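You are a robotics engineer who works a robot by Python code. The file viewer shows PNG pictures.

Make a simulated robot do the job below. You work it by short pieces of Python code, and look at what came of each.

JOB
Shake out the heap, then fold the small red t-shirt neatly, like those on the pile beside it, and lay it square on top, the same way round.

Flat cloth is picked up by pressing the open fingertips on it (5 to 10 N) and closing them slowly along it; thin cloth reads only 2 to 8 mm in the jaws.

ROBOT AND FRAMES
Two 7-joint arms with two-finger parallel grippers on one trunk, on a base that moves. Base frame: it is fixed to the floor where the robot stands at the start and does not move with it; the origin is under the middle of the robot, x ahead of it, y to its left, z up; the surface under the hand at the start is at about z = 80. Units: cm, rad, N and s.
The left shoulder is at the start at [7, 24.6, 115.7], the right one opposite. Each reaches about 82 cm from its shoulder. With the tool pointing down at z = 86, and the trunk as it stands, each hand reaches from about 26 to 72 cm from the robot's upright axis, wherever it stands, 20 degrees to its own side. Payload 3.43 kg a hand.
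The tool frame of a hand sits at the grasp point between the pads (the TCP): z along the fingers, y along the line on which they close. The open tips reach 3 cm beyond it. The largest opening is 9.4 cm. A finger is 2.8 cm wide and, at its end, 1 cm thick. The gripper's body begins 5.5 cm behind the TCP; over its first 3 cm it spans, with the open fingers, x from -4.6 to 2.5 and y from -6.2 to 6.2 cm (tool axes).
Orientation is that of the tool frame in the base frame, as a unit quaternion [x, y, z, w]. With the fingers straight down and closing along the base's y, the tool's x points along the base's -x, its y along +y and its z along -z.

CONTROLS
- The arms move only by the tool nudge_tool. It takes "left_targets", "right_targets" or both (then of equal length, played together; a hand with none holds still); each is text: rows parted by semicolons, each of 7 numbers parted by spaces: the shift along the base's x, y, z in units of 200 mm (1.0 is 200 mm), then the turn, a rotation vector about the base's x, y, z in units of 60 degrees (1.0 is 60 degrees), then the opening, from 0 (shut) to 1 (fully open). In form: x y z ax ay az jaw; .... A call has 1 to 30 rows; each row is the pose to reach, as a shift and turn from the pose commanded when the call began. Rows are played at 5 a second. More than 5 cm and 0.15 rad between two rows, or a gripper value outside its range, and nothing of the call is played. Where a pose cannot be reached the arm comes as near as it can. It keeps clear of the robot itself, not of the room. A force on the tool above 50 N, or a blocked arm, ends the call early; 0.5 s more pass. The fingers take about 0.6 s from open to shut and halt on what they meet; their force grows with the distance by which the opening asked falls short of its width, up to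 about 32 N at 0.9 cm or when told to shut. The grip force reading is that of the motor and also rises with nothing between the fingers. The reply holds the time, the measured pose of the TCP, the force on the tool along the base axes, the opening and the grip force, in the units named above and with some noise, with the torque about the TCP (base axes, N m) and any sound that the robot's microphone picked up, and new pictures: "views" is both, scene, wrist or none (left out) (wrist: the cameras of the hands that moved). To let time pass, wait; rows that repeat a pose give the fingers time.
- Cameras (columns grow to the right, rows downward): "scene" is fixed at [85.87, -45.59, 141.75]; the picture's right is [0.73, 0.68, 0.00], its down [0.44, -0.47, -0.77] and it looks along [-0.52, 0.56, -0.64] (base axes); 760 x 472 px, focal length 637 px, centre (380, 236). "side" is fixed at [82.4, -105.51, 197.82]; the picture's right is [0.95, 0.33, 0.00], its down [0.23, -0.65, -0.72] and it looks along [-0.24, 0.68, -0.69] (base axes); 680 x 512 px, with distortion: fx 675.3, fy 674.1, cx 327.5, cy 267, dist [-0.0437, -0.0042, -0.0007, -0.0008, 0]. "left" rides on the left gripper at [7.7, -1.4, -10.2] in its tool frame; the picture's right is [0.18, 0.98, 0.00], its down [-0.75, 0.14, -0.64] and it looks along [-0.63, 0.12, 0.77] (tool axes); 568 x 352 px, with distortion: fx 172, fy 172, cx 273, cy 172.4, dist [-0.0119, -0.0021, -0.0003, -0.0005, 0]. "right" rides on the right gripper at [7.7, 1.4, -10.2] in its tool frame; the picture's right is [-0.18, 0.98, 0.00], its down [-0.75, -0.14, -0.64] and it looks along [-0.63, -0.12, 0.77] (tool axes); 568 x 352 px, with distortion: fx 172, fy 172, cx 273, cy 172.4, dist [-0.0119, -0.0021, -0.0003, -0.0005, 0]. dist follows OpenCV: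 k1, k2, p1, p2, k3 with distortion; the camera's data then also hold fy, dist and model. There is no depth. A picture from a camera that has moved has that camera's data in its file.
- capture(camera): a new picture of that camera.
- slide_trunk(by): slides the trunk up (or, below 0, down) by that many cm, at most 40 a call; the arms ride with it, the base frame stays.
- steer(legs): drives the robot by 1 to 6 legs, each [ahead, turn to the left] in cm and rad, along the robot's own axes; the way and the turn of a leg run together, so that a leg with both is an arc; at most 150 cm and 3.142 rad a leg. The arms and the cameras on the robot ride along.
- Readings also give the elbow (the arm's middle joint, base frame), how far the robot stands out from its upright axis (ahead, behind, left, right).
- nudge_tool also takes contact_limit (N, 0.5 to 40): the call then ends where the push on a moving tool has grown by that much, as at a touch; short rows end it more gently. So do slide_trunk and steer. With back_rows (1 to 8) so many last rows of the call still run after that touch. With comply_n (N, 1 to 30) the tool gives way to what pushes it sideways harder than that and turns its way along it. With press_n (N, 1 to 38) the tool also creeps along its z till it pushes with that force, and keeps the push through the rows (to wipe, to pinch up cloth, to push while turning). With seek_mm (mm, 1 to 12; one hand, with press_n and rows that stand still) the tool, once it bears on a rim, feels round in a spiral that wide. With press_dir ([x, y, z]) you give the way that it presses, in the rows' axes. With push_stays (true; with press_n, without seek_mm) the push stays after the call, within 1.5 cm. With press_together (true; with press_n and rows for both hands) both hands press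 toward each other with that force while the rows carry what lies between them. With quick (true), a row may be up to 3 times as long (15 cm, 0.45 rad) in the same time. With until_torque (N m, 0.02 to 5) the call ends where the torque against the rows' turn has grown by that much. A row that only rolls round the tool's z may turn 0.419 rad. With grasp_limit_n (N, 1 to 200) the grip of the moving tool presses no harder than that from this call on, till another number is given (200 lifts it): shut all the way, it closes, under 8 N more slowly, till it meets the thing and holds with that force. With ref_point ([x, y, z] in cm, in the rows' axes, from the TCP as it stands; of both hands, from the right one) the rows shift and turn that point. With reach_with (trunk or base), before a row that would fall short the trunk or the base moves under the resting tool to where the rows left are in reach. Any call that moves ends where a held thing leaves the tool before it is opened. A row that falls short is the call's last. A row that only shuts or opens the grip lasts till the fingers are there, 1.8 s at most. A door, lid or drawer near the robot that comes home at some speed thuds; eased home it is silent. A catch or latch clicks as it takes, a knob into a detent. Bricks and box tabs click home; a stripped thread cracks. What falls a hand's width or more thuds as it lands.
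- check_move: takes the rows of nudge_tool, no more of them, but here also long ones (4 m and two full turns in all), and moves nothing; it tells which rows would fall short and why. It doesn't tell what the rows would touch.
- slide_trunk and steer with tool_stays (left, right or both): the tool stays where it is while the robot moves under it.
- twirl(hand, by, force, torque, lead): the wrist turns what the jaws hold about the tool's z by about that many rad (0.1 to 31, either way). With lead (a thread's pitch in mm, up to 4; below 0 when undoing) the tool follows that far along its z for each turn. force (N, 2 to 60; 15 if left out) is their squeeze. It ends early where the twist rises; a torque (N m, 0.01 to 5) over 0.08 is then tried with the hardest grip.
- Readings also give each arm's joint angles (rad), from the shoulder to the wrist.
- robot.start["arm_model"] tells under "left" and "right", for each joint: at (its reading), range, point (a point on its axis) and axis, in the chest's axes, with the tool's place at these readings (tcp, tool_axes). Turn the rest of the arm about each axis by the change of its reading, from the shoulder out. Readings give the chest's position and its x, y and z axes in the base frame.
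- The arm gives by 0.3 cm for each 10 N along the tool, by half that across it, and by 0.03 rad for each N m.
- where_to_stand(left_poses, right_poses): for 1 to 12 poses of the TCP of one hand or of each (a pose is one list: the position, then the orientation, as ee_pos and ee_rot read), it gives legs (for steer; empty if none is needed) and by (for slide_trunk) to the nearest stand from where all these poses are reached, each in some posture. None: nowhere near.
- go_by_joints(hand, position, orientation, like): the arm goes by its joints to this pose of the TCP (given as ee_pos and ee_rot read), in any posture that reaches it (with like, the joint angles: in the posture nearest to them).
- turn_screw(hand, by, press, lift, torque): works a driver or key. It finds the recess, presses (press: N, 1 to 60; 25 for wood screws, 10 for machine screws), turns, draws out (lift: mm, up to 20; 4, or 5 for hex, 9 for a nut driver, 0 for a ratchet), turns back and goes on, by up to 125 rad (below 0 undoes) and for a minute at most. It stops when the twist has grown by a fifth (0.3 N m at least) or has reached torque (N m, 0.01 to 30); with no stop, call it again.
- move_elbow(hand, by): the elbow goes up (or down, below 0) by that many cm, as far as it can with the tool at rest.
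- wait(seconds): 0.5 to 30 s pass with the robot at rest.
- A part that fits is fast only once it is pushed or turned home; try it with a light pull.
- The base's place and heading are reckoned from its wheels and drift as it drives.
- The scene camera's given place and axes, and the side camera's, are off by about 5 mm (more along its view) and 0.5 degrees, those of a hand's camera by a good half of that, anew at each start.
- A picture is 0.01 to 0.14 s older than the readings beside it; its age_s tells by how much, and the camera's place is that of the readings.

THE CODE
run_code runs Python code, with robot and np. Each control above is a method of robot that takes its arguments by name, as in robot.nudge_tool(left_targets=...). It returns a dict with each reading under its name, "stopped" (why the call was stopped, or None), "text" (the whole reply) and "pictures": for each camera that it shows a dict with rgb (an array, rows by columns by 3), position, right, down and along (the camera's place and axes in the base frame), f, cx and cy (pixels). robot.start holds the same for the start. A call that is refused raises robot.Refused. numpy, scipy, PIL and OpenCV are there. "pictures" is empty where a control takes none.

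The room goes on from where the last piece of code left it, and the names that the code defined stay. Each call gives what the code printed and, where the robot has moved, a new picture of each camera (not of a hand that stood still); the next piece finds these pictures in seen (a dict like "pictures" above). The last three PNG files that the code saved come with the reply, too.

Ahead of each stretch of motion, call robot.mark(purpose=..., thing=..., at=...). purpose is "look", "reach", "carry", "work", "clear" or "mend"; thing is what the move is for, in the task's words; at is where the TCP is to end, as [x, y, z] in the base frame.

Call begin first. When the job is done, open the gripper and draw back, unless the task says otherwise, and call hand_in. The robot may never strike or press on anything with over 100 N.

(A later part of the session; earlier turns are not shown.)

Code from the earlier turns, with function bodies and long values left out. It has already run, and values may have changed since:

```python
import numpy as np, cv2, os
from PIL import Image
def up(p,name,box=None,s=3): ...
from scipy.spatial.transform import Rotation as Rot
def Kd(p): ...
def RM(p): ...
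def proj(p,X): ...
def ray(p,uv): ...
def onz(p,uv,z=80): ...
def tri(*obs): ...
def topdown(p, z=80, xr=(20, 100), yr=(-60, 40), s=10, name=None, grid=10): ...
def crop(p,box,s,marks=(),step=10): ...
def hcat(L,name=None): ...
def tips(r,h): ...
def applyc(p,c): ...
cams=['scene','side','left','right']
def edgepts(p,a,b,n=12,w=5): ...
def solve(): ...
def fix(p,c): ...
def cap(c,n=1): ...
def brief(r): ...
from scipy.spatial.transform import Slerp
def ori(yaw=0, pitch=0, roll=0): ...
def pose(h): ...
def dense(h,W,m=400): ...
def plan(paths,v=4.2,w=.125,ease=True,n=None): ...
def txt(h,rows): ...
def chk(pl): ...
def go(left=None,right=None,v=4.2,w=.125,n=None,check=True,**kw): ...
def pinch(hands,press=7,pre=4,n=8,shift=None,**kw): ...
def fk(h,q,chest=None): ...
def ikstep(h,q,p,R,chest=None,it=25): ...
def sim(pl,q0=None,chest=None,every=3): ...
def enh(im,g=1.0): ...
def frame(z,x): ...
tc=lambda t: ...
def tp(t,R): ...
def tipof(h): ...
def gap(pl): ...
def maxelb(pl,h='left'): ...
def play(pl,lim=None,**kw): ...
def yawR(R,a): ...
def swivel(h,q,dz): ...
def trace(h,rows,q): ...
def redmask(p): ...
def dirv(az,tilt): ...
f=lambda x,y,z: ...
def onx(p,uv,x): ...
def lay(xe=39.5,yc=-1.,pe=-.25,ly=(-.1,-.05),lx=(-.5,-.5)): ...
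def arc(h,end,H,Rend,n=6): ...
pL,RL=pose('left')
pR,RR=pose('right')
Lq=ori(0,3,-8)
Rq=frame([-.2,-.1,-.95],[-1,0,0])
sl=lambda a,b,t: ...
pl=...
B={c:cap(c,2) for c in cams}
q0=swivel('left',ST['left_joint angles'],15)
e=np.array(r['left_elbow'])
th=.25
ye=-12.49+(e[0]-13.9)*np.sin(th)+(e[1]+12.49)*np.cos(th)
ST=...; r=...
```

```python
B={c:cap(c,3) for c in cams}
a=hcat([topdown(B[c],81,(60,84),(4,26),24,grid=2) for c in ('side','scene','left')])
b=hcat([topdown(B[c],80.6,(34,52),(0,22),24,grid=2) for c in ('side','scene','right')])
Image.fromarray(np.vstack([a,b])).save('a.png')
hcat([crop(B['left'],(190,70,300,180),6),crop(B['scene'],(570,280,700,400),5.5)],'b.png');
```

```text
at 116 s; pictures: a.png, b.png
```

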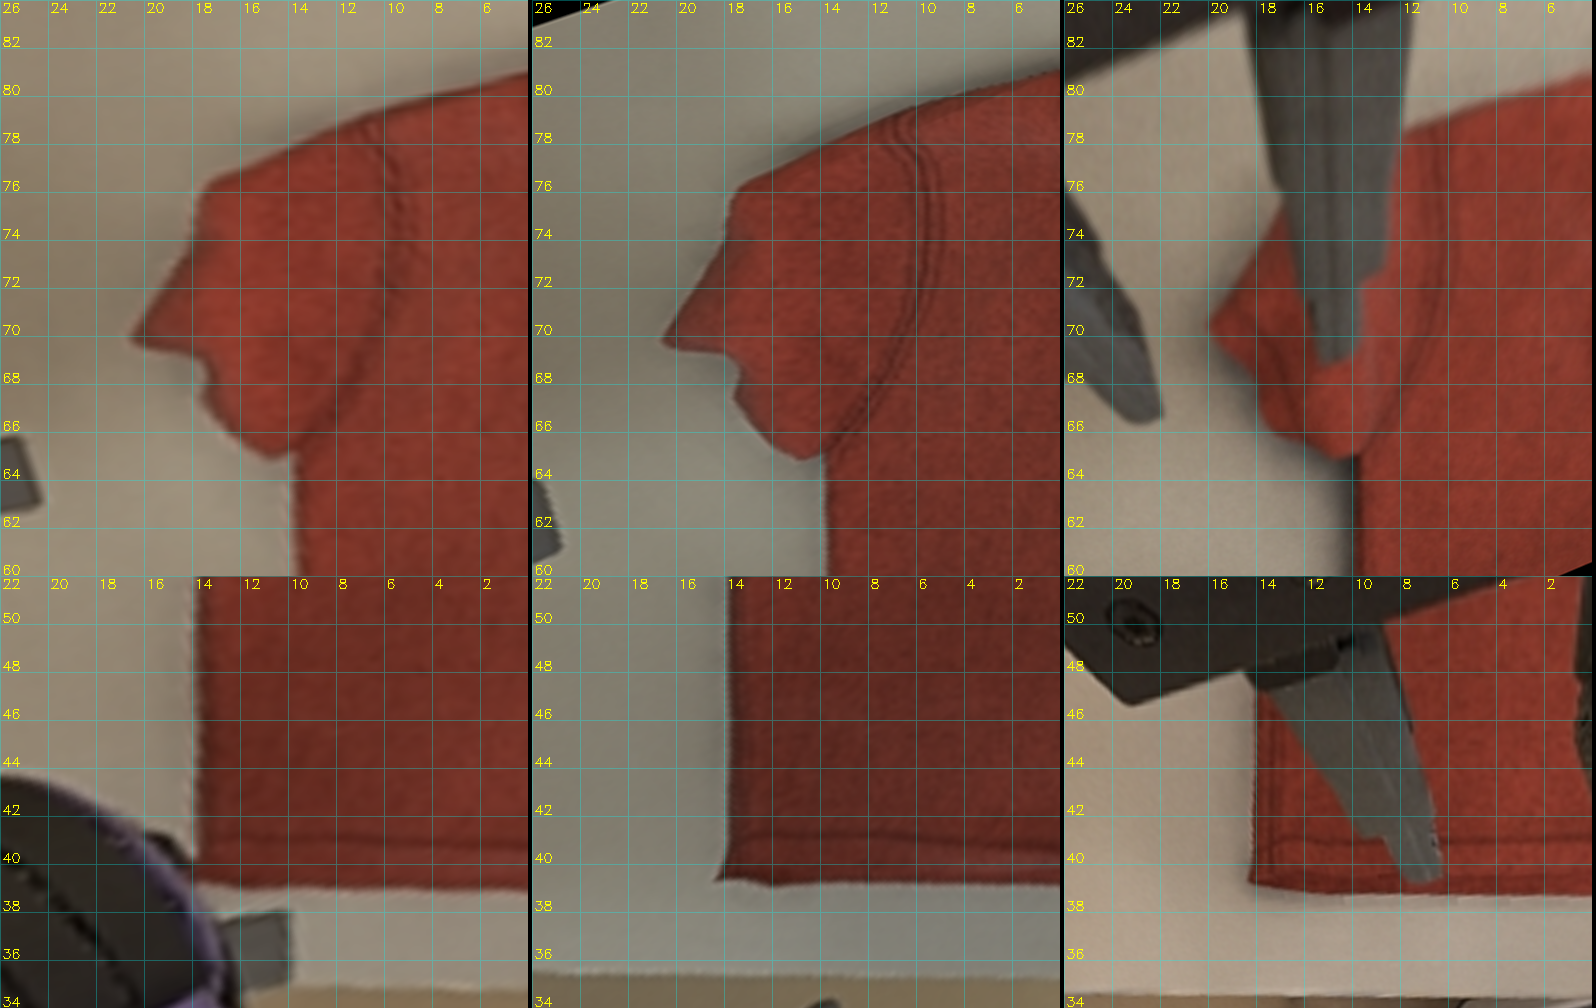

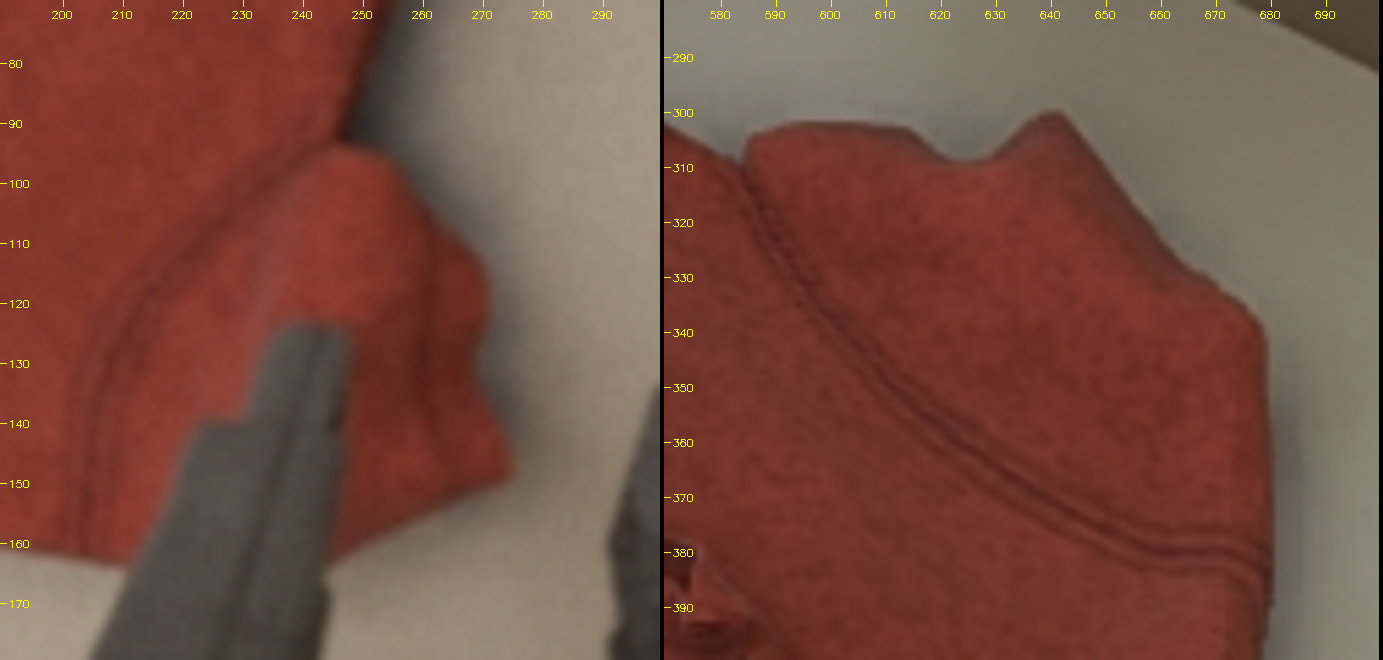

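```python
Ls=ori(0,0,-2); Rs=ori(0,0,-1)
tl=np.array([71.8,18.4,80.8]); tr=np.array([40.9,13.4,80.7])
WL=[(tp(tl+[-1,0,5],Ls),Ls,.46),(tp(tl,Ls),Ls,.46)]; WR=[(tp(tr+[0,-.8,5],Rs),Rs,.35),(tp(tr,Rs),Rs,.35)]
pl=plan({'left':WL,'right':WR},v=3); 
pl2=plan({'left':WL+[(tp(tl-[0,0,1],Ls),)],'right':WR+[(tp(tr-[0,0,1],Rs),)]},v=3); c=chk(pl2); print(c,maxelb(pl))
robot.mark(purpose='reach',thing='left sleeve and left hem corner of the red t-shirt',at=list(tp(tl,Ls)))
if 'every row' in c:
    n=len(pl['left']); r=play({h:v[:n-3] for h,v in pl.items()})
    print(pl['left'][n-4][0],pl['right'][n-4][0])
    if np.linalg.norm(pose('left')[0]-pl['left'][n-4][0])<.6 and np.linalg.norm(pose('right')[0]-pl['right'][n-4][0])<.6:
        r=play({h:v[n-3:] for h,v in pl.items()})
```

```text
every row is in reach 20.73950340518898
t 117.8 stopped None
left [70.76, 18.47, 88.74] [0.0, 1.0, -0.018, 0.001] F [0.3, -0.3, 0.3] w 4.36 gf 0.0 elb [41.7, 18.9, 124.5] q [1.981, -0.012, 0.244, 1.047, 0.082, -1.124, 0.297]
right [40.85, 12.72, 88.68] [0.0, 1.0, -0.011, -0.001] F [-0.2, -0.4, -0.2] w 3.28 gf 0.0 elb [48.1, -16.2, 122.4] q [1.88, -0.356, 1.129, 1.466, -0.808, -1.299, 2.264]
[14.15, -12.65, 0.247] [69.0, 27.0, 31.0, 32.0] [13.83, -12.48, 115.63]
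["left joints allow a turn about the tool's z of: [3.84, -2.967]", "right joints allow a turn about the tool's z of: [0.349, -5.585]"]
[70.82314161 18.50469849 88.75474677] [40.9        12.67224046 88.65671857]
t 118.9 stopped None
left [71.84, 18.58, 83.78] [0.0, 1.0, -0.018, 0.001] F [-0.2, -0.5, 1.3] w 4.36 gf 0.0 elb [42.9, 18.6, 119.8] q [1.812, -0.035, 0.237, 0.881, 0.077, -1.117, 0.279]
right [40.9, 13.47, 83.67] [0.0, 1.0, -0.008, 0.003] F [0.2, -0.4, 0.4] w 3.28 gf 0.1 elb [48.9, -15.9, 116.2] q [1.639, -0.36, 1.14, 1.377, -1.021, -1.367, 2.32]
[14.15, -12.65, 0.247] [70.0, 27.0, 31.0, 32.0] [13.85, -12.46, 115.68]
["left joints allow a turn about the tool's z of: [3.665, -2.967]", "right joints allow a turn about the tool's z of: [0.698, -5.411]"]
at 119 s; pictures: scene, right, left, side
```

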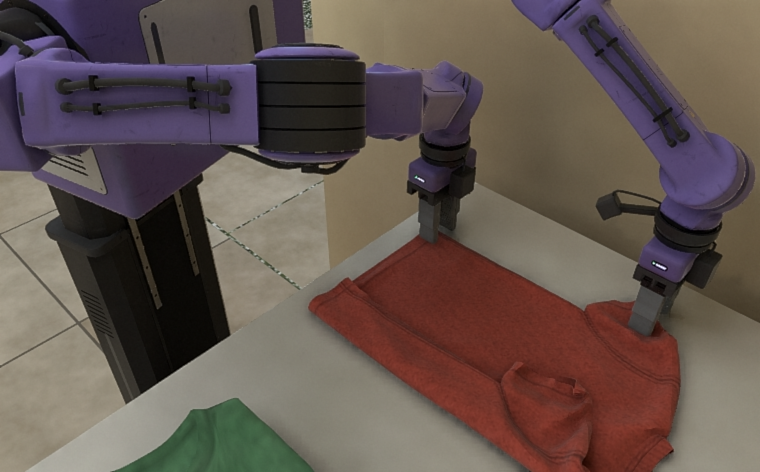

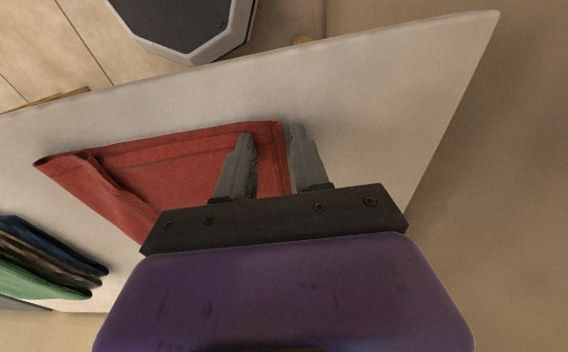

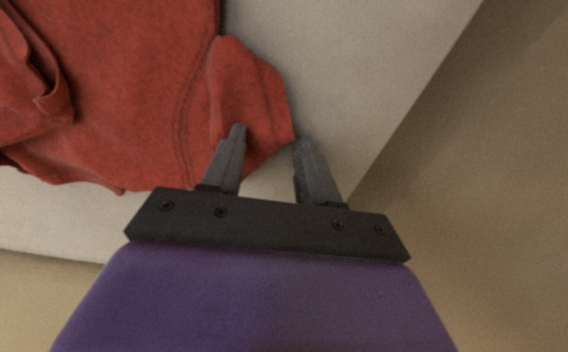

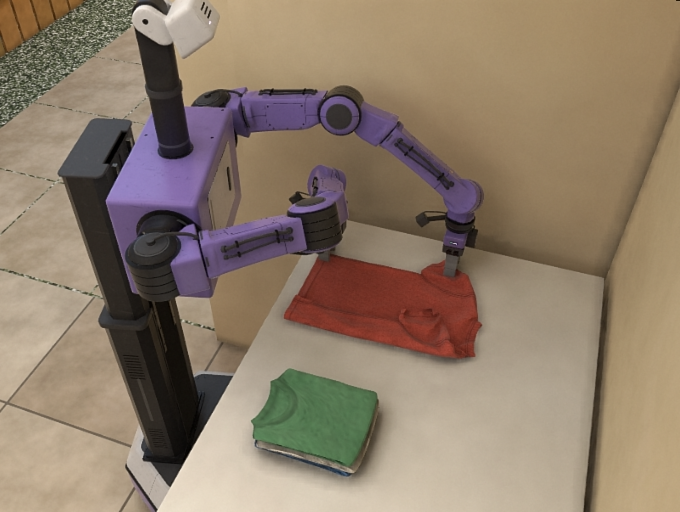

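```python
r=pinch(['left','right'],6,pre=3,n=5,shift={'left':[0,-1.5,0],'right':[0,-1.1,0]})
print(tipof('left'),tipof('right'))
B={c:cap(c,2) for c in ('left','right')}
hcat([crop(B['left'],(180,20,380,200),4,step=20),crop(B['right'],(200,80,340,200),5,step=20)],'a.png');
```

```text
t 121.0 stopped None
left [71.8, 17.09, 83.39] [0.0, 1.0, -0.017, 0.002] F [0.3, 0.5, 4.5] w 0.48 gf 23.6 elb [43.0, 17.8, 119.7] q [1.808, -0.063, 0.236, 0.887, 0.075, -1.101, 0.3]
right [40.89, 12.41, 83.21] [0.001, 1.0, -0.006, 0.003] F [0.4, 2.2, 5.6] w 0.24 gf 24.1 elb [49.4, -16.5, 116.5] q [1.651, -0.332, 1.122, 1.428, -1.042, -1.33, 2.33]
[14.15, -12.65, 0.247] [69.0, 27.0, 31.0, 32.0] [13.78, -12.49, 115.68]
["left joints allow a turn about the tool's z of: [3.665, -2.967]", "right joints allow a turn about the tool's z of: [0.698, -5.411]"]
[71.81199649 16.98802988 80.39175749] [40.90796317 12.37398366 80.21026999]
at 121 s; pictures: scene, right, left, side, a.png
```

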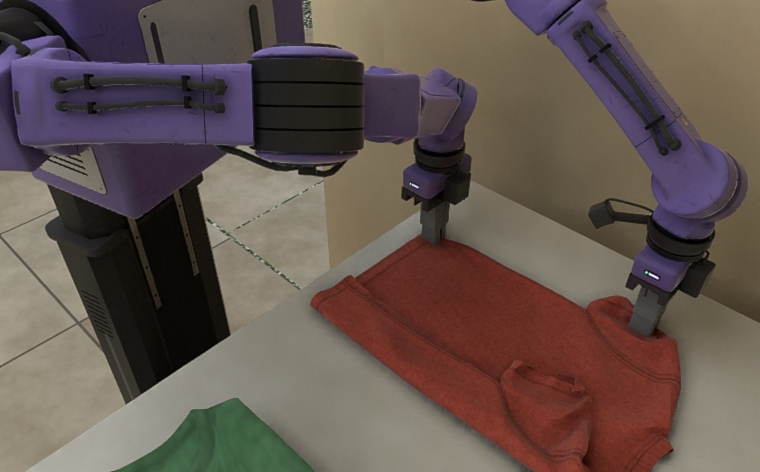

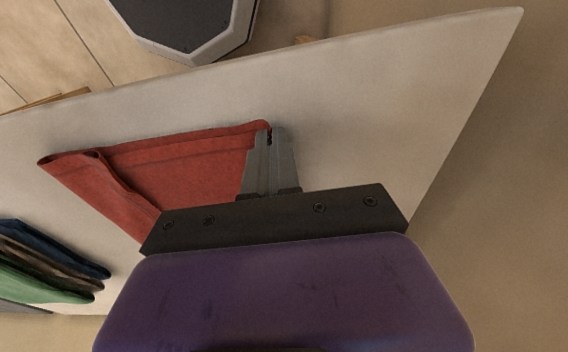

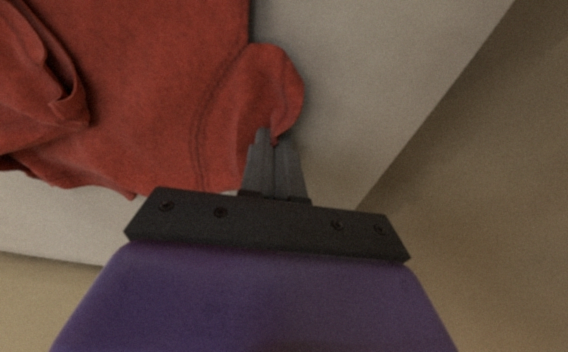

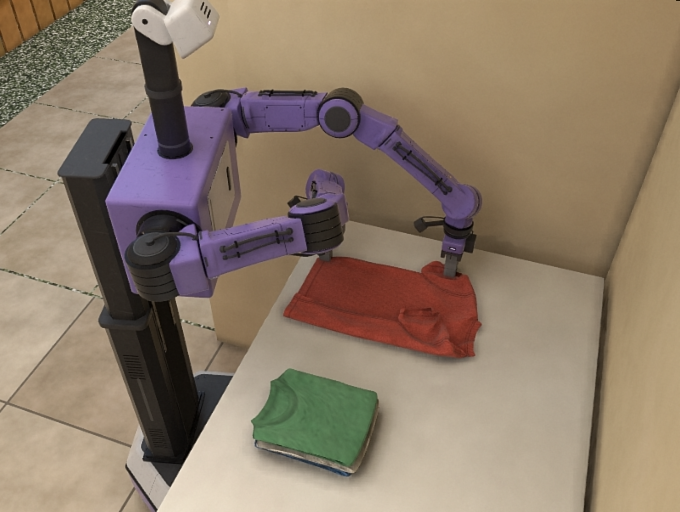

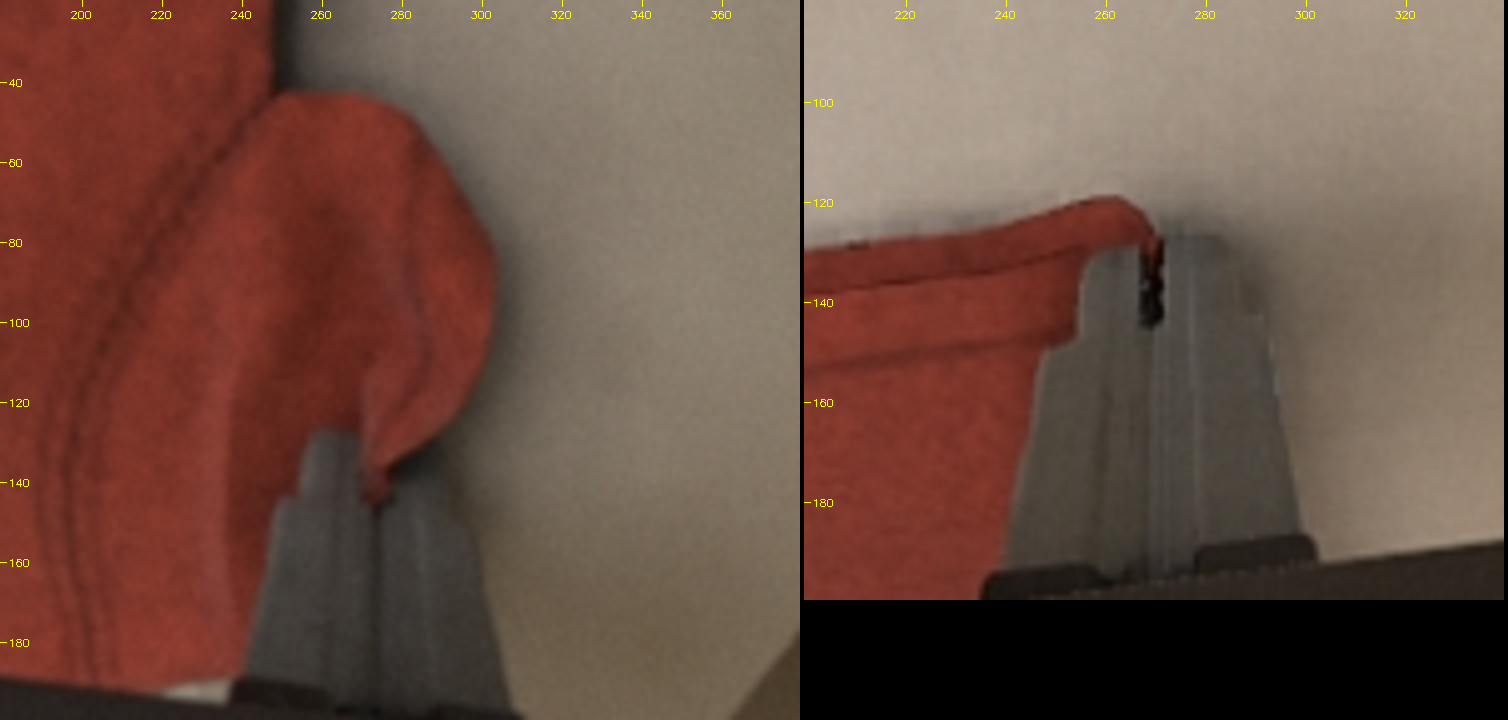

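```python
WL=arc('left',[72.0,-3.2,83.3],7,ori(0,14,14)); WR=arc('right',[40.6,2.8,81.8],3.6,ori(0,-5,20))
pl=plan({'left':WL,'right':WR},v=2.4); c=chk(pl); print(c,maxelb(pl),len(pl['left']))
robot.mark(purpose='work',thing='fold the left side of the red t-shirt in',at=list(WL[-1][0]))
if 'every row' in c:
    r=play(pl)
    B={c:cap(c,2) for c in cams}
    hcat([topdown(B[c],80.8,(33,87),(-18,16),13,grid=5) for c in ('side','scene','left','right')],'a.png');
```

```text
every row is in reach 17.416775709483638 13
t 125.2 stopped None
left [71.29, -4.02, 85.91] [-0.015, 0.985, 0.12, 0.119] F [0.8, 0.7, 0.7] w 0.48 gf 22.7 elb [43.6, 11.8, 116.9] q [1.677, -0.209, 0.969, 0.983, -1.08, -1.382, 1.379]
right [40.88, 1.64, 84.38] [0.005, 0.984, 0.172, -0.045] F [-0.1, -0.4, -0.5] w 0.24 gf 23.5 elb [55.6, -31.6, 117.7] q [1.693, 0.232, 1.066, 2.101, -1.63, -0.892, 2.459]
[14.15, -12.65, 0.247] [61.0, 27.0, 31.0, 36.0] [13.86, -12.49, 115.6]
["left joints allow a turn about the tool's z of: [4.363, -1.745]", "right joints allow a turn about the tool's z of: [0.524, -5.411]"]
at 125 s; pictures: scene, right, left, side, a.png
```

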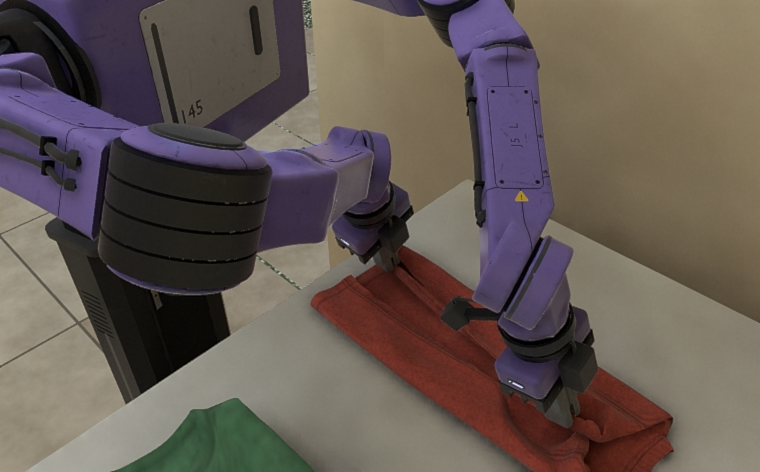

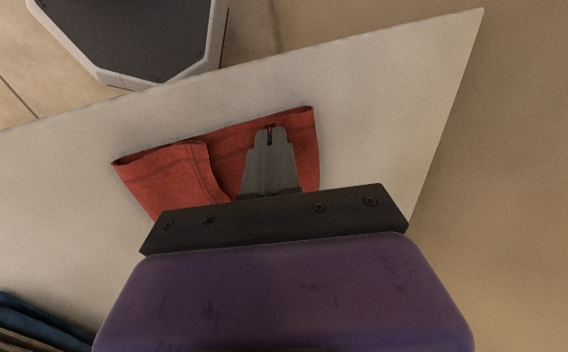

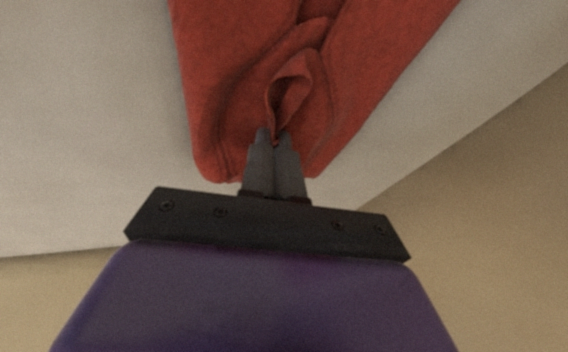

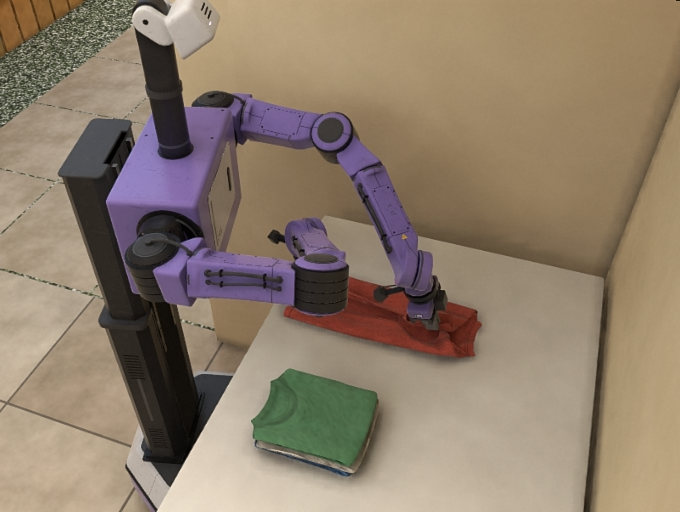

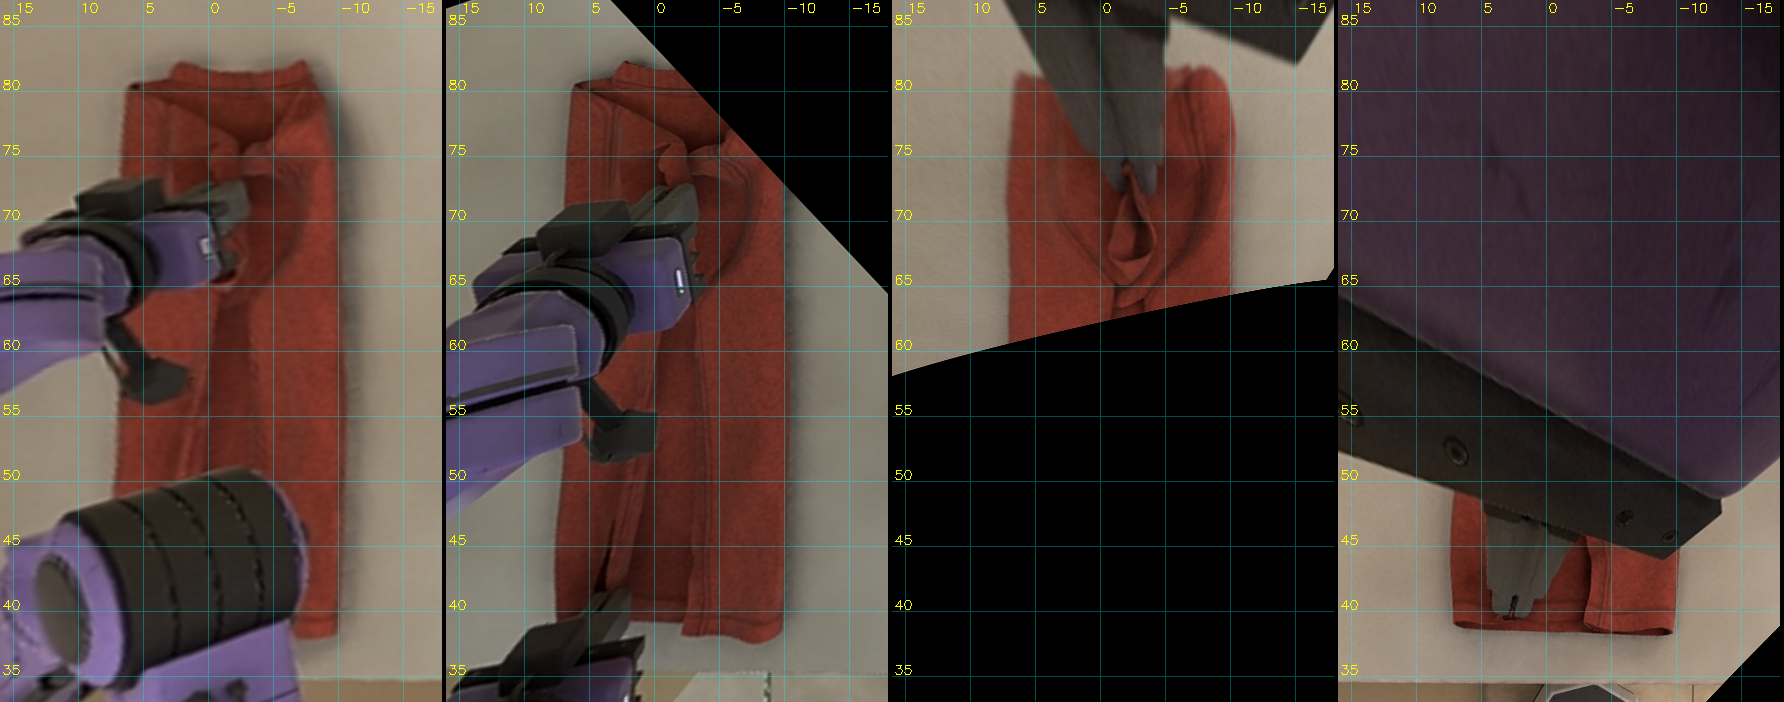

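```python
pL,RL=pose('left');pR,RR=pose('right')
Lq=ori(0,10,3); Rq=ori(0,0,6)
pl={'left':[(pL+[0,0,-.4],RL,0.),(pL+[0,0,-.6],RL,.3),(pL+[-.5,-1.3,-.8],RL,.3),(pL+[-1,-3,-.7],sl(RL,Lq,.25),.3),(pL+[-1.3,-4,1],sl(RL,Lq,.5),.3),(pL+[-1.3,-3,4.5],sl(RL,Lq,.8),.35),(pL+[-1,-1,7],Lq,.4)],
    'right':[(pR+[0,0,-.2],RR,0.),(pR+[0,-.1,-.2],RR,.22),(pR+[0,-1.0,-.2],RR,.22),(pR+[0,-2.2,.3],sl(RR,Rq,.25),.22),(pR+[.5,-3,2.5],sl(RR,Rq,.5),.28),(pR+[2.5,-4,6],sl(RR,Rq,.8),.35),(pR+[5,-5,9],Rq,.4)]}
robot.mark(purpose='clear',thing='left side of the red t-shirt',at=list(pL+[-1,-1,7]))
r=play(pl)
B={c:cap(c,2) for c in cams}
hcat([topdown(B[c],80.8,(33,87),(-18,16),13,grid=5) for c in ('side','scene','left','right')],'a.png');
```

```text
t 127.4 stopped None
left [70.32, -4.99, 92.86] [-0.002, 0.996, 0.025, 0.086] F [0.7, 0.2, 0.3] w 3.72 gf 0.0 elb [43.1, 16.0, 120.4] q [1.777, -0.054, 1.134, 1.127, -0.948, -1.415, 1.293]
right [45.89, -3.38, 93.38] [0.0, 0.999, 0.053, -0.001] F [-0.8, -0.5, -0.6] w 3.72 gf 0.0 elb [54.0, -35.0, 125.7] q [1.976, 0.342, 1.15, 2.149, -1.086, -1.225, 2.292]
[14.15, -12.65, 0.247] [60.0, 27.0, 31.0, 39.0] [13.87, -12.52, 115.72]
["left joints allow a turn about the tool's z of: [4.363, -2.094]", "right joints allow a turn about the tool's z of: [1.92, -5.585]"]
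at 127 s; pictures: scene, right, left, side, a.png
```

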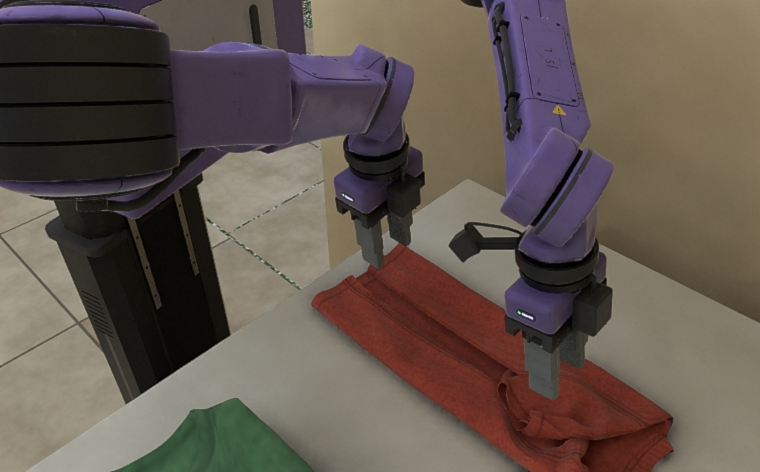

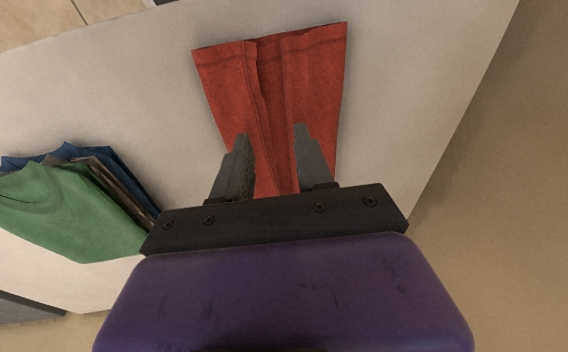

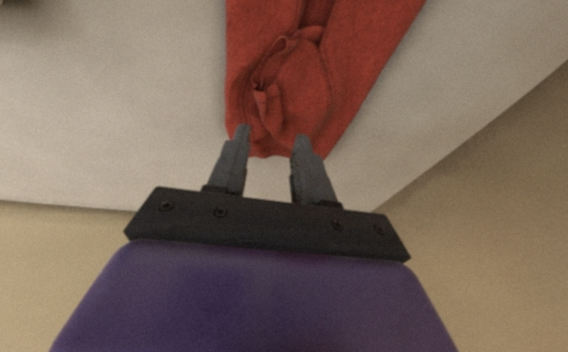

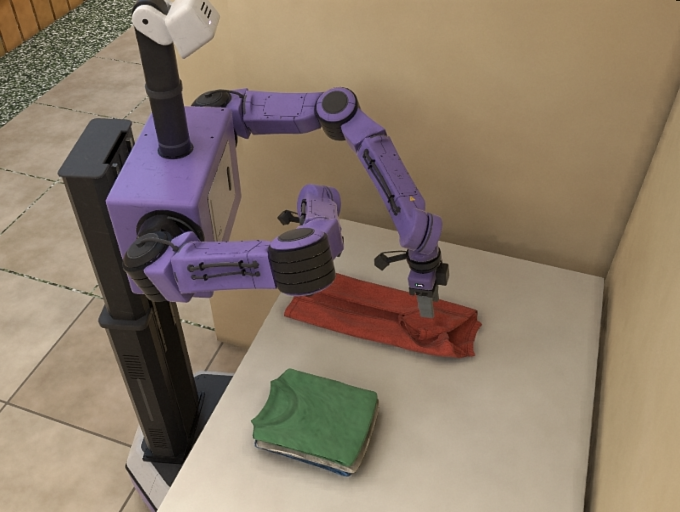

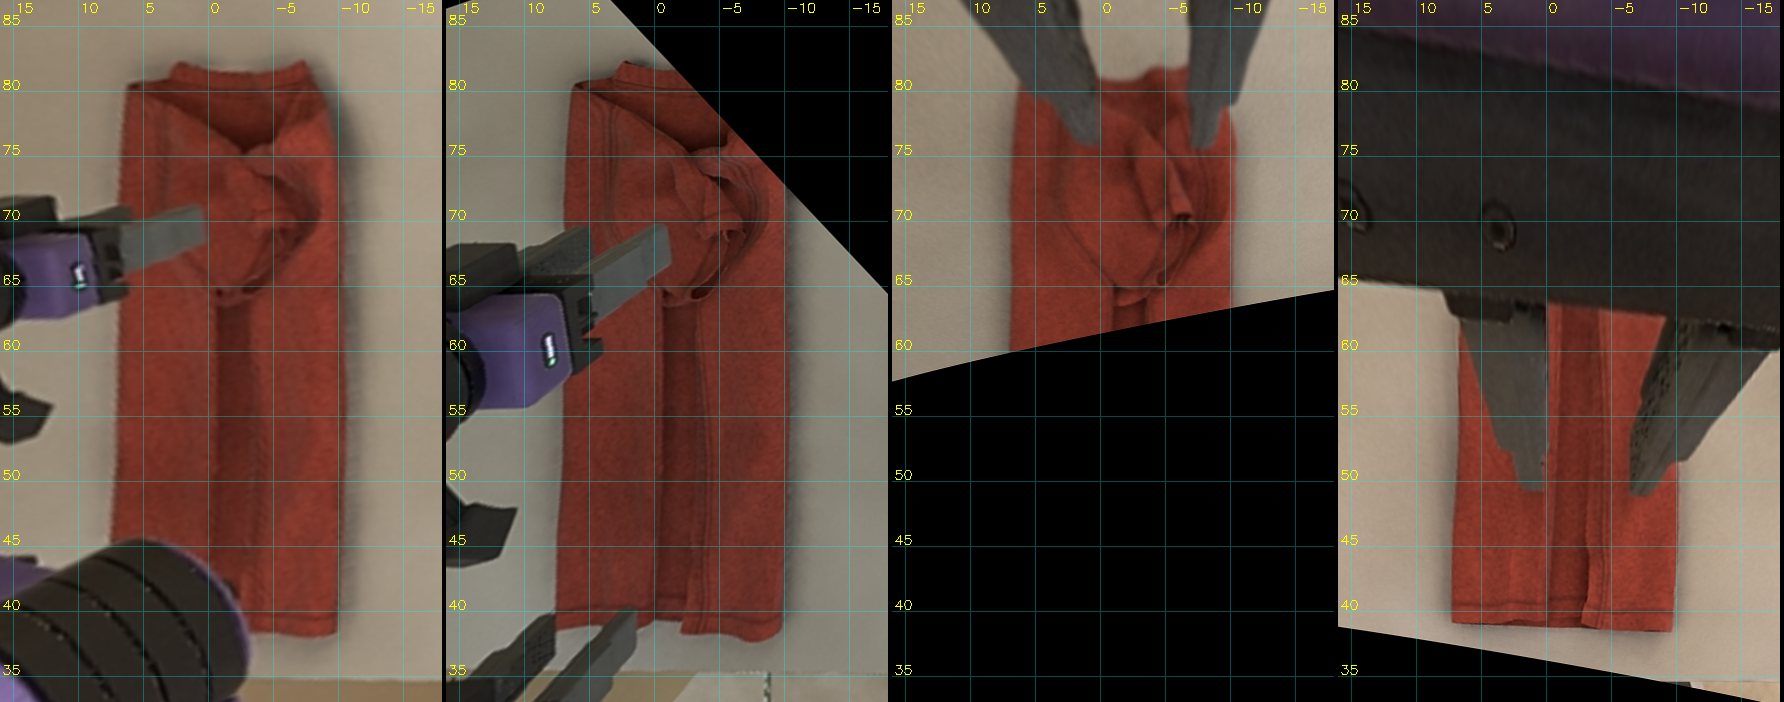

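```python
a=crop(B['side'],(395,290,495,370),8); b=crop(B['scene'],(480,350,690,472),4)
hcat([a,b],'a.png')
hcat([topdown(B[c],81,(34,48),(-14,11),24,grid=2) for c in ('scene','right')],'b.png')
OL=ori(-90,0,0); OR=ori(90,0,0)
print(OL.as_matrix()[:,0],OR.as_matrix()[:,0])
def P7(p,R): return [*map(float,p),*map(float,R.as_quat())]
for xl,xr in [(79.3,78.5),(80.5,79.7)]:
    r=robot.where_to_stand(left_poses=[P7([39.8,5,83],OL),P7([xl,4.8,83],OL)],right_poses=[P7([39.5,-7.8,83],OR),P7([xr,-8.3,83],OR)]); print(r['text'])
```

```text
[-2.22044605e-16  1.00000000e+00  0.00000000e+00] [-2.22044605e-16 -1.00000000e+00 -0.00000000e+00]
legs: [[0.0, -0.464], [16.77, 0.0], [0.0, 0.464]]
by: 10.0
legs: [[0.0, -0.464], [16.77, 0.0], [0.0, 0.464]]
by: 10.0
at 127 s; pictures: scene, side, a.png, b.png
```

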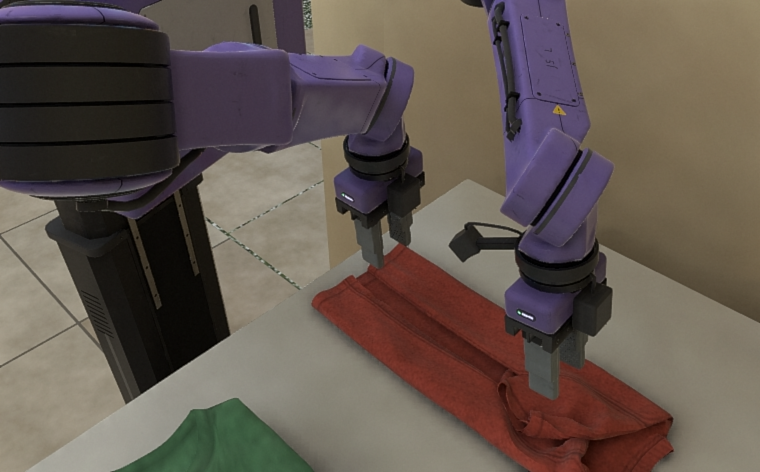

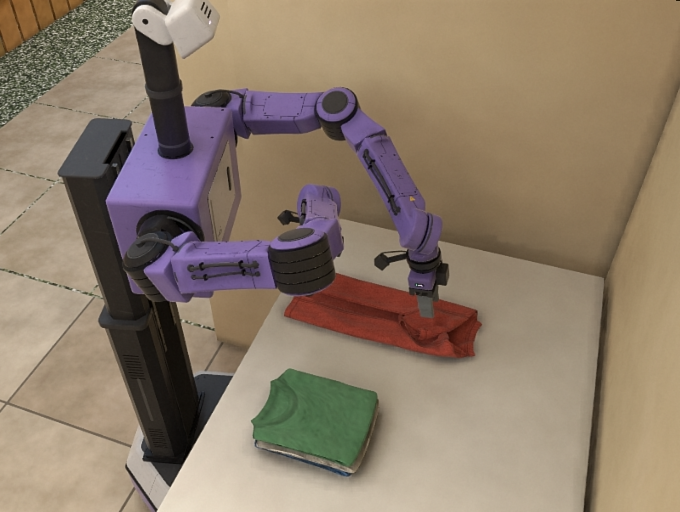

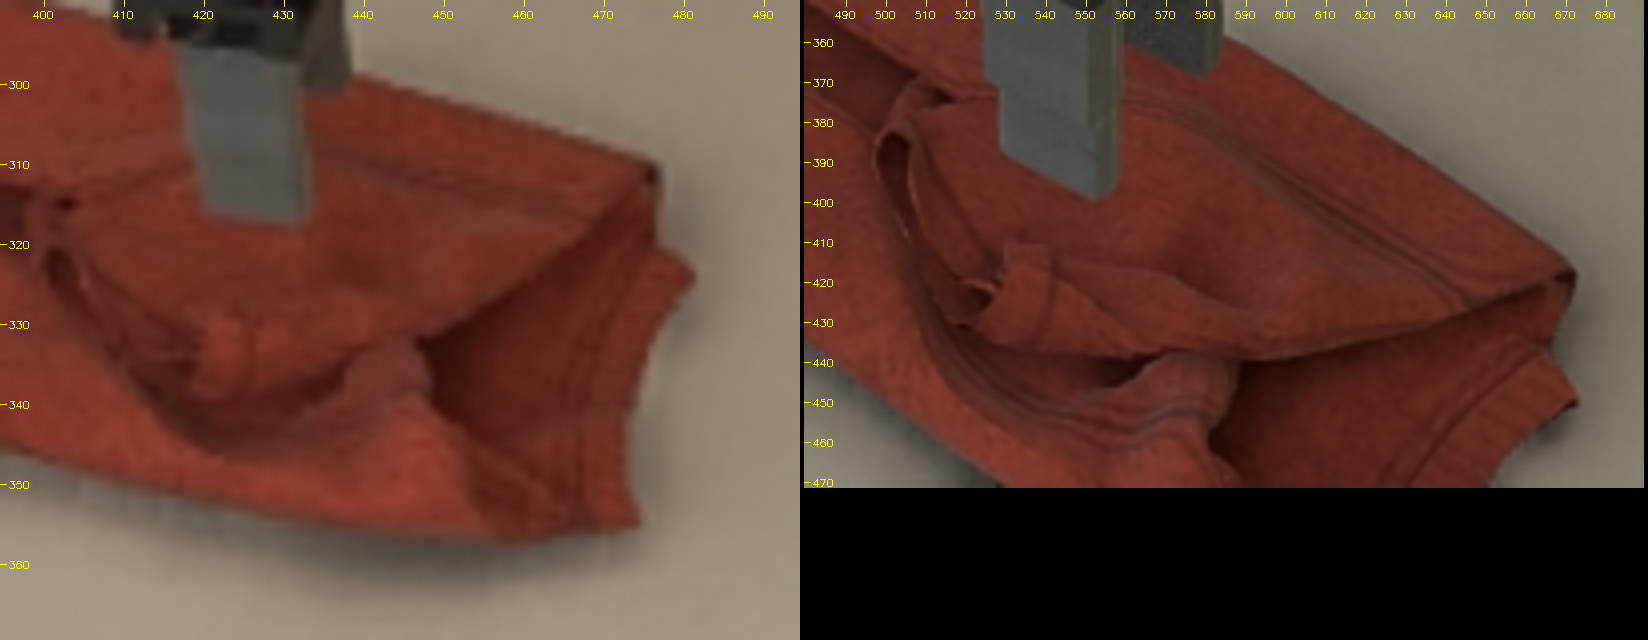

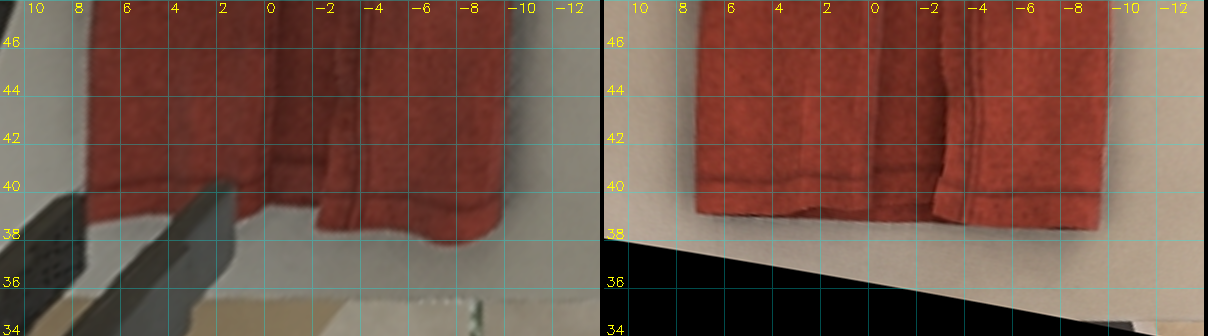

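```python
ST_keep=dict(ST)
def at_stand(x,y,th,z=115.7):
    ST['chest position']=[x,y,z]; ST['chest axes']=Rot.from_euler('z',th).as_matrix().T.tolist()
def reachq(h,p,R):
    q=np.array(ST[h+'_joint angles']);p0,R0,_,_=fk(h,q)
    for t in np.linspace(0,1,14): q,e=ikstep(h,q,p0*(1-t)+t*np.array(p),sl(R0,R,t))
    return q,e
for x,th,z in [(13.9,.247,115.7),(13.9,.12,115.7),(15.5,.12,115.7),(17,.12,115.7),(19,.1,115.7),(19,.05,115.7),(21,.1,119)]:
    at_stand(x,-12.5+(x-13.9)*.18,th,z); s=''
    for h,p,R in [('left',[39.8,5,83],OL),('right',[39.5,-7.8,83],OR),('left',[80,4.8,83],OL),('right',[79.3,-8.3,83],OR)]:
        q,e=reachq(h,p,R); s+=' | %s q4 %.2f q7 %.2f e %.1f ey %.0f'%(h[0],q[3],q[6],e,fk(h,q)[2][3][1])
    print(x,th,z,s)
ST=dict(ST_keep)
```

```text
13.9 0.247 115.7  | l q4 2.35 q7 0.28 e 0.0 ey 34 | r q4 2.24 q7 1.04 e 0.0 ey -33 | l q4 0.26 q7 -0.96 e 3.4 ey 10 | r q4 0.73 q7 -0.30 e 0.0 ey -30
13.9 0.12 115.7  | l q4 2.45 q7 0.37 e 0.0 ey 34 | r q4 2.15 q7 0.94 e 0.0 ey -35 | l q4 0.29 q7 -0.88 e 1.1 ey 10 | r q4 0.21 q7 -0.53 e 0.7 ey -24
15.5 0.12 115.7  | l q4 2.43 q7 0.40 e 1.4 ey 35 | r q4 2.18 q7 0.99 e 0.0 ey -34 | l q4 0.30 q7 -0.82 e 0.0 ey 11 | r q4 0.48 q7 -0.40 e 0.0 ey -27
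17 0.12 115.7  | l q4 2.39 q7 0.42 e 3.0 ey 35 | r q4 2.22 q7 1.05 e 0.0 ey -33 | l q4 0.63 q7 -0.67 e 0.0 ey 16 | r q4 0.70 q7 -0.29 e 0.0 ey -30
19 0.1 115.7  | l q4 2.45 q7 0.51 e 3.1 ey 36 | r q4 2.24 q7 1.11 e 0.0 ey -32 | l q4 0.90 q7 -0.54 e 0.0 ey 20 | r q4 0.86 q7 -0.21 e 0.0 ey -32
19 0.05 115.7  | l q4 2.40 q7 0.51 e 4.9 ey 35 | r q4 2.21 q7 1.06 e 0.0 ey -33 | l q4 1.01 q7 -0.50 e 0.0 ey 21 | r q4 0.73 q7 -0.27 e 0.0 ey -30
21 0.1 119  | l q4 2.44 q7 0.59 e 2.7 ey 35 | r q4 2.22 q7 1.18 e 0.0 ey -30 | l q4 0.98 q7 -0.51 e 0.0 ey 21 | r q4 0.95 q7 -0.18 e 0.0 ey -33
at 127 s; pictures: none, as the robot has not moved
```

```python
def oriP(yaw,pitch=0,roll=0): return Rot.from_euler('y',-pitch,degrees=True)*Rot.from_euler('x',roll,degrees=True)*ori(yaw)
OL=oriP(-90,4,0); OR=oriP(90,4,0)
tl=np.array([39.8,5.0,81.1]); tr=np.array([39.4,-7.7,81.1])
WL=[([55,4,93],ori(-45,3),.36),(tp(tl+[1,.3,5.5],OL),OL,.34),(tp(tl,OL),OL,.34)]
WR=[([42,-8,92],ori(50,0),.36),(tp(tr+[0,-.3,5.5],OR),OR,.34),(tp(tr,OR),OR,.34)]
pl=plan({'left':WL,'right':WR},v=3.6); print(chk(pl))
for dz in (0,4,6,8,12):
    q0=swivel('left',ST['left_joint angles'],dz); E,er,Q=trace('left',pl['left'],q0); print(dz,fk('left',q0)[2][3].round(1),E[:,1].max().round(1),E[-1].round(0),round(er,1),Q[-1].round(2))
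sim({'right':pl['right']})
```

```text
every row is in reach
0 [ 43.1  16.  120.4] 36.1 [ 33.  35. 116.] 0.0 [ 1.66  0.72  1.01  2.41 -1.59 -1.41  0.35]
4 [ 42.3  12.9 124.4] 32.0 [ 36.  31. 125.] 0.0 [ 1.99  0.49  0.75  2.41 -1.59 -1.05  0.36]
6 [ 41.4   9.9 126.5] 26.2 [ 37.  23. 131.] 0.0 [ 2.22  0.21  0.59  2.41 -1.6  -0.68  0.37]
8 [ 40.8   8.  127.3] 22.4 [ 36.  15. 135.] 0.0 [ 2.39 -0.07  0.51  2.41 -1.64 -0.35  0.41]
12 [ 40.8   8.  127.3] 22.4 [ 36.  15. 135.] 0.0 [ 2.39 -0.07  0.51  2.41 -1.64 -0.35  0.41]
right 0 [46. -4. 93.] elb [ 54. -35. 126.] q [ 1.97  0.35  1.15  2.17 -1.09 -1.24  2.24] err 0.0
right 3 [44. -6. 93.] elb [ 54. -37. 125.] q [ 1.94  0.41  1.17  2.25 -1.1  -1.31  1.95] err 0.0
right 6 [42. -8. 92.] elb [ 55. -37. 124.] q [ 1.9   0.41  1.18  2.3  -1.11 -1.38  1.68] err 0.0
right 9 [41. -8. 92.] elb [ 55. -36. 123.] q [ 1.86  0.37  1.2   2.32 -1.15 -1.43  1.47] err 0.0
right 12 [39. -8. 91.] elb [ 55. -34. 122.] q [ 1.82  0.33  1.2   2.35 -1.22 -1.47  1.26] err 0.0
right 15 [39. -8. 86.] elb [ 56. -33. 118.] q [ 1.69  0.28  1.11  2.3  -1.41 -1.45  1.15] err 0.0
right 16 [39. -8. 84.] elb [ 56. -33. 117.] q [ 1.66  0.27  1.08  2.28 -1.46 -1.44  1.15] err 0.0
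at 127 s; pictures: scene, side
```

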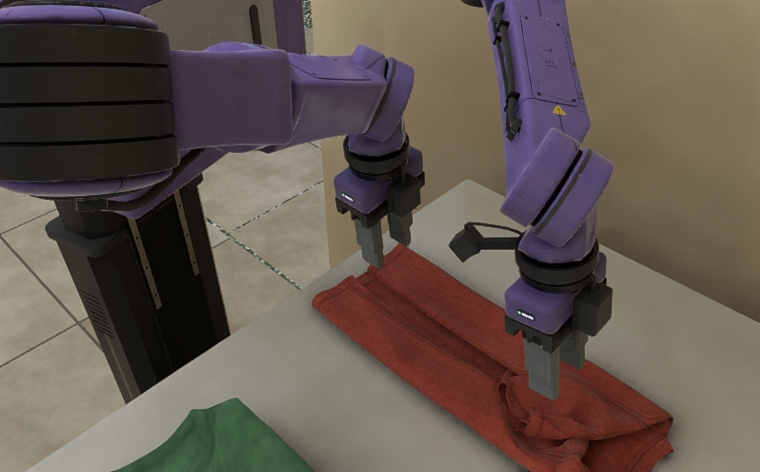

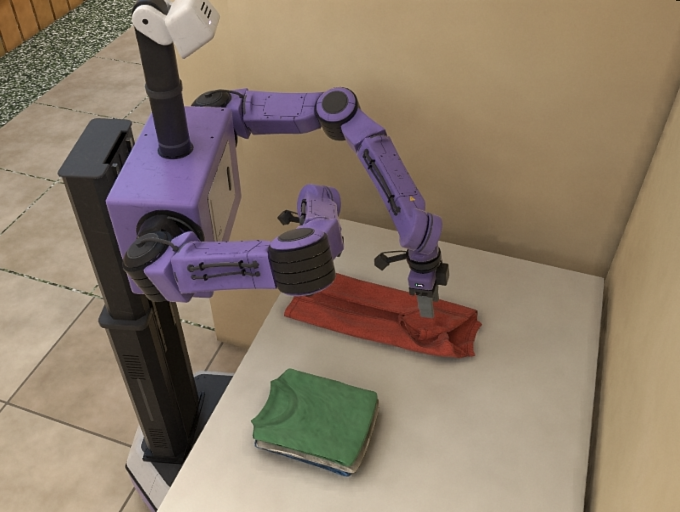

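```python
robot.mark(purpose='reach',thing='hem of the red t-shirt',at=list(tp(tl,OL)))
r=robot.move_elbow(hand='left',by=7); ST={**ST,**r}; print(r['left_elbow'])
pl=plan({'left':WL,'right':WR},v=3.6); c=chk(pl); print(c,maxelb(pl))
if 'every row' in c:
    r=play(pl)
    B={c:cap(c,2) for c in cams}
    hcat([crop(B['left'],(180,50,380,200),4,step=20),crop(B['right'],(180,50,380,200),4,step=20)],'a.png');
```

```text
[41.1, 8.9, 126.9]
every row is in reach 24.12350719654151
t 132.6 stopped None
left [39.5, 5.1, 84.07] [0.709, 0.705, 0.026, 0.025] F [0.4, -0.2, 0.9] w 3.12 gf 0.1 elb [37.0, 22.1, 132.0] q [2.253, 0.164, 0.571, 2.417, -1.618, -0.634, 0.384]
right [39.17, -7.66, 84.06] [-0.705, 0.709, -0.024, 0.022] F [0.4, 0.2, 0.8] w 3.12 gf 0.1 elb [55.7, -32.5, 117.1] q [1.667, 0.265, 1.08, 2.274, -1.456, -1.424, 1.147]
[14.15, -12.65, 0.247] [42.0, 27.0, 35.0, 37.0] [13.81, -12.46, 115.69]
["left joints allow a turn about the tool's z of: [3.491, -2.618]", "right joints allow a turn about the tool's z of: [1.92, -4.189]"]
at 133 s; pictures: scene, right, left, side, a.png
```

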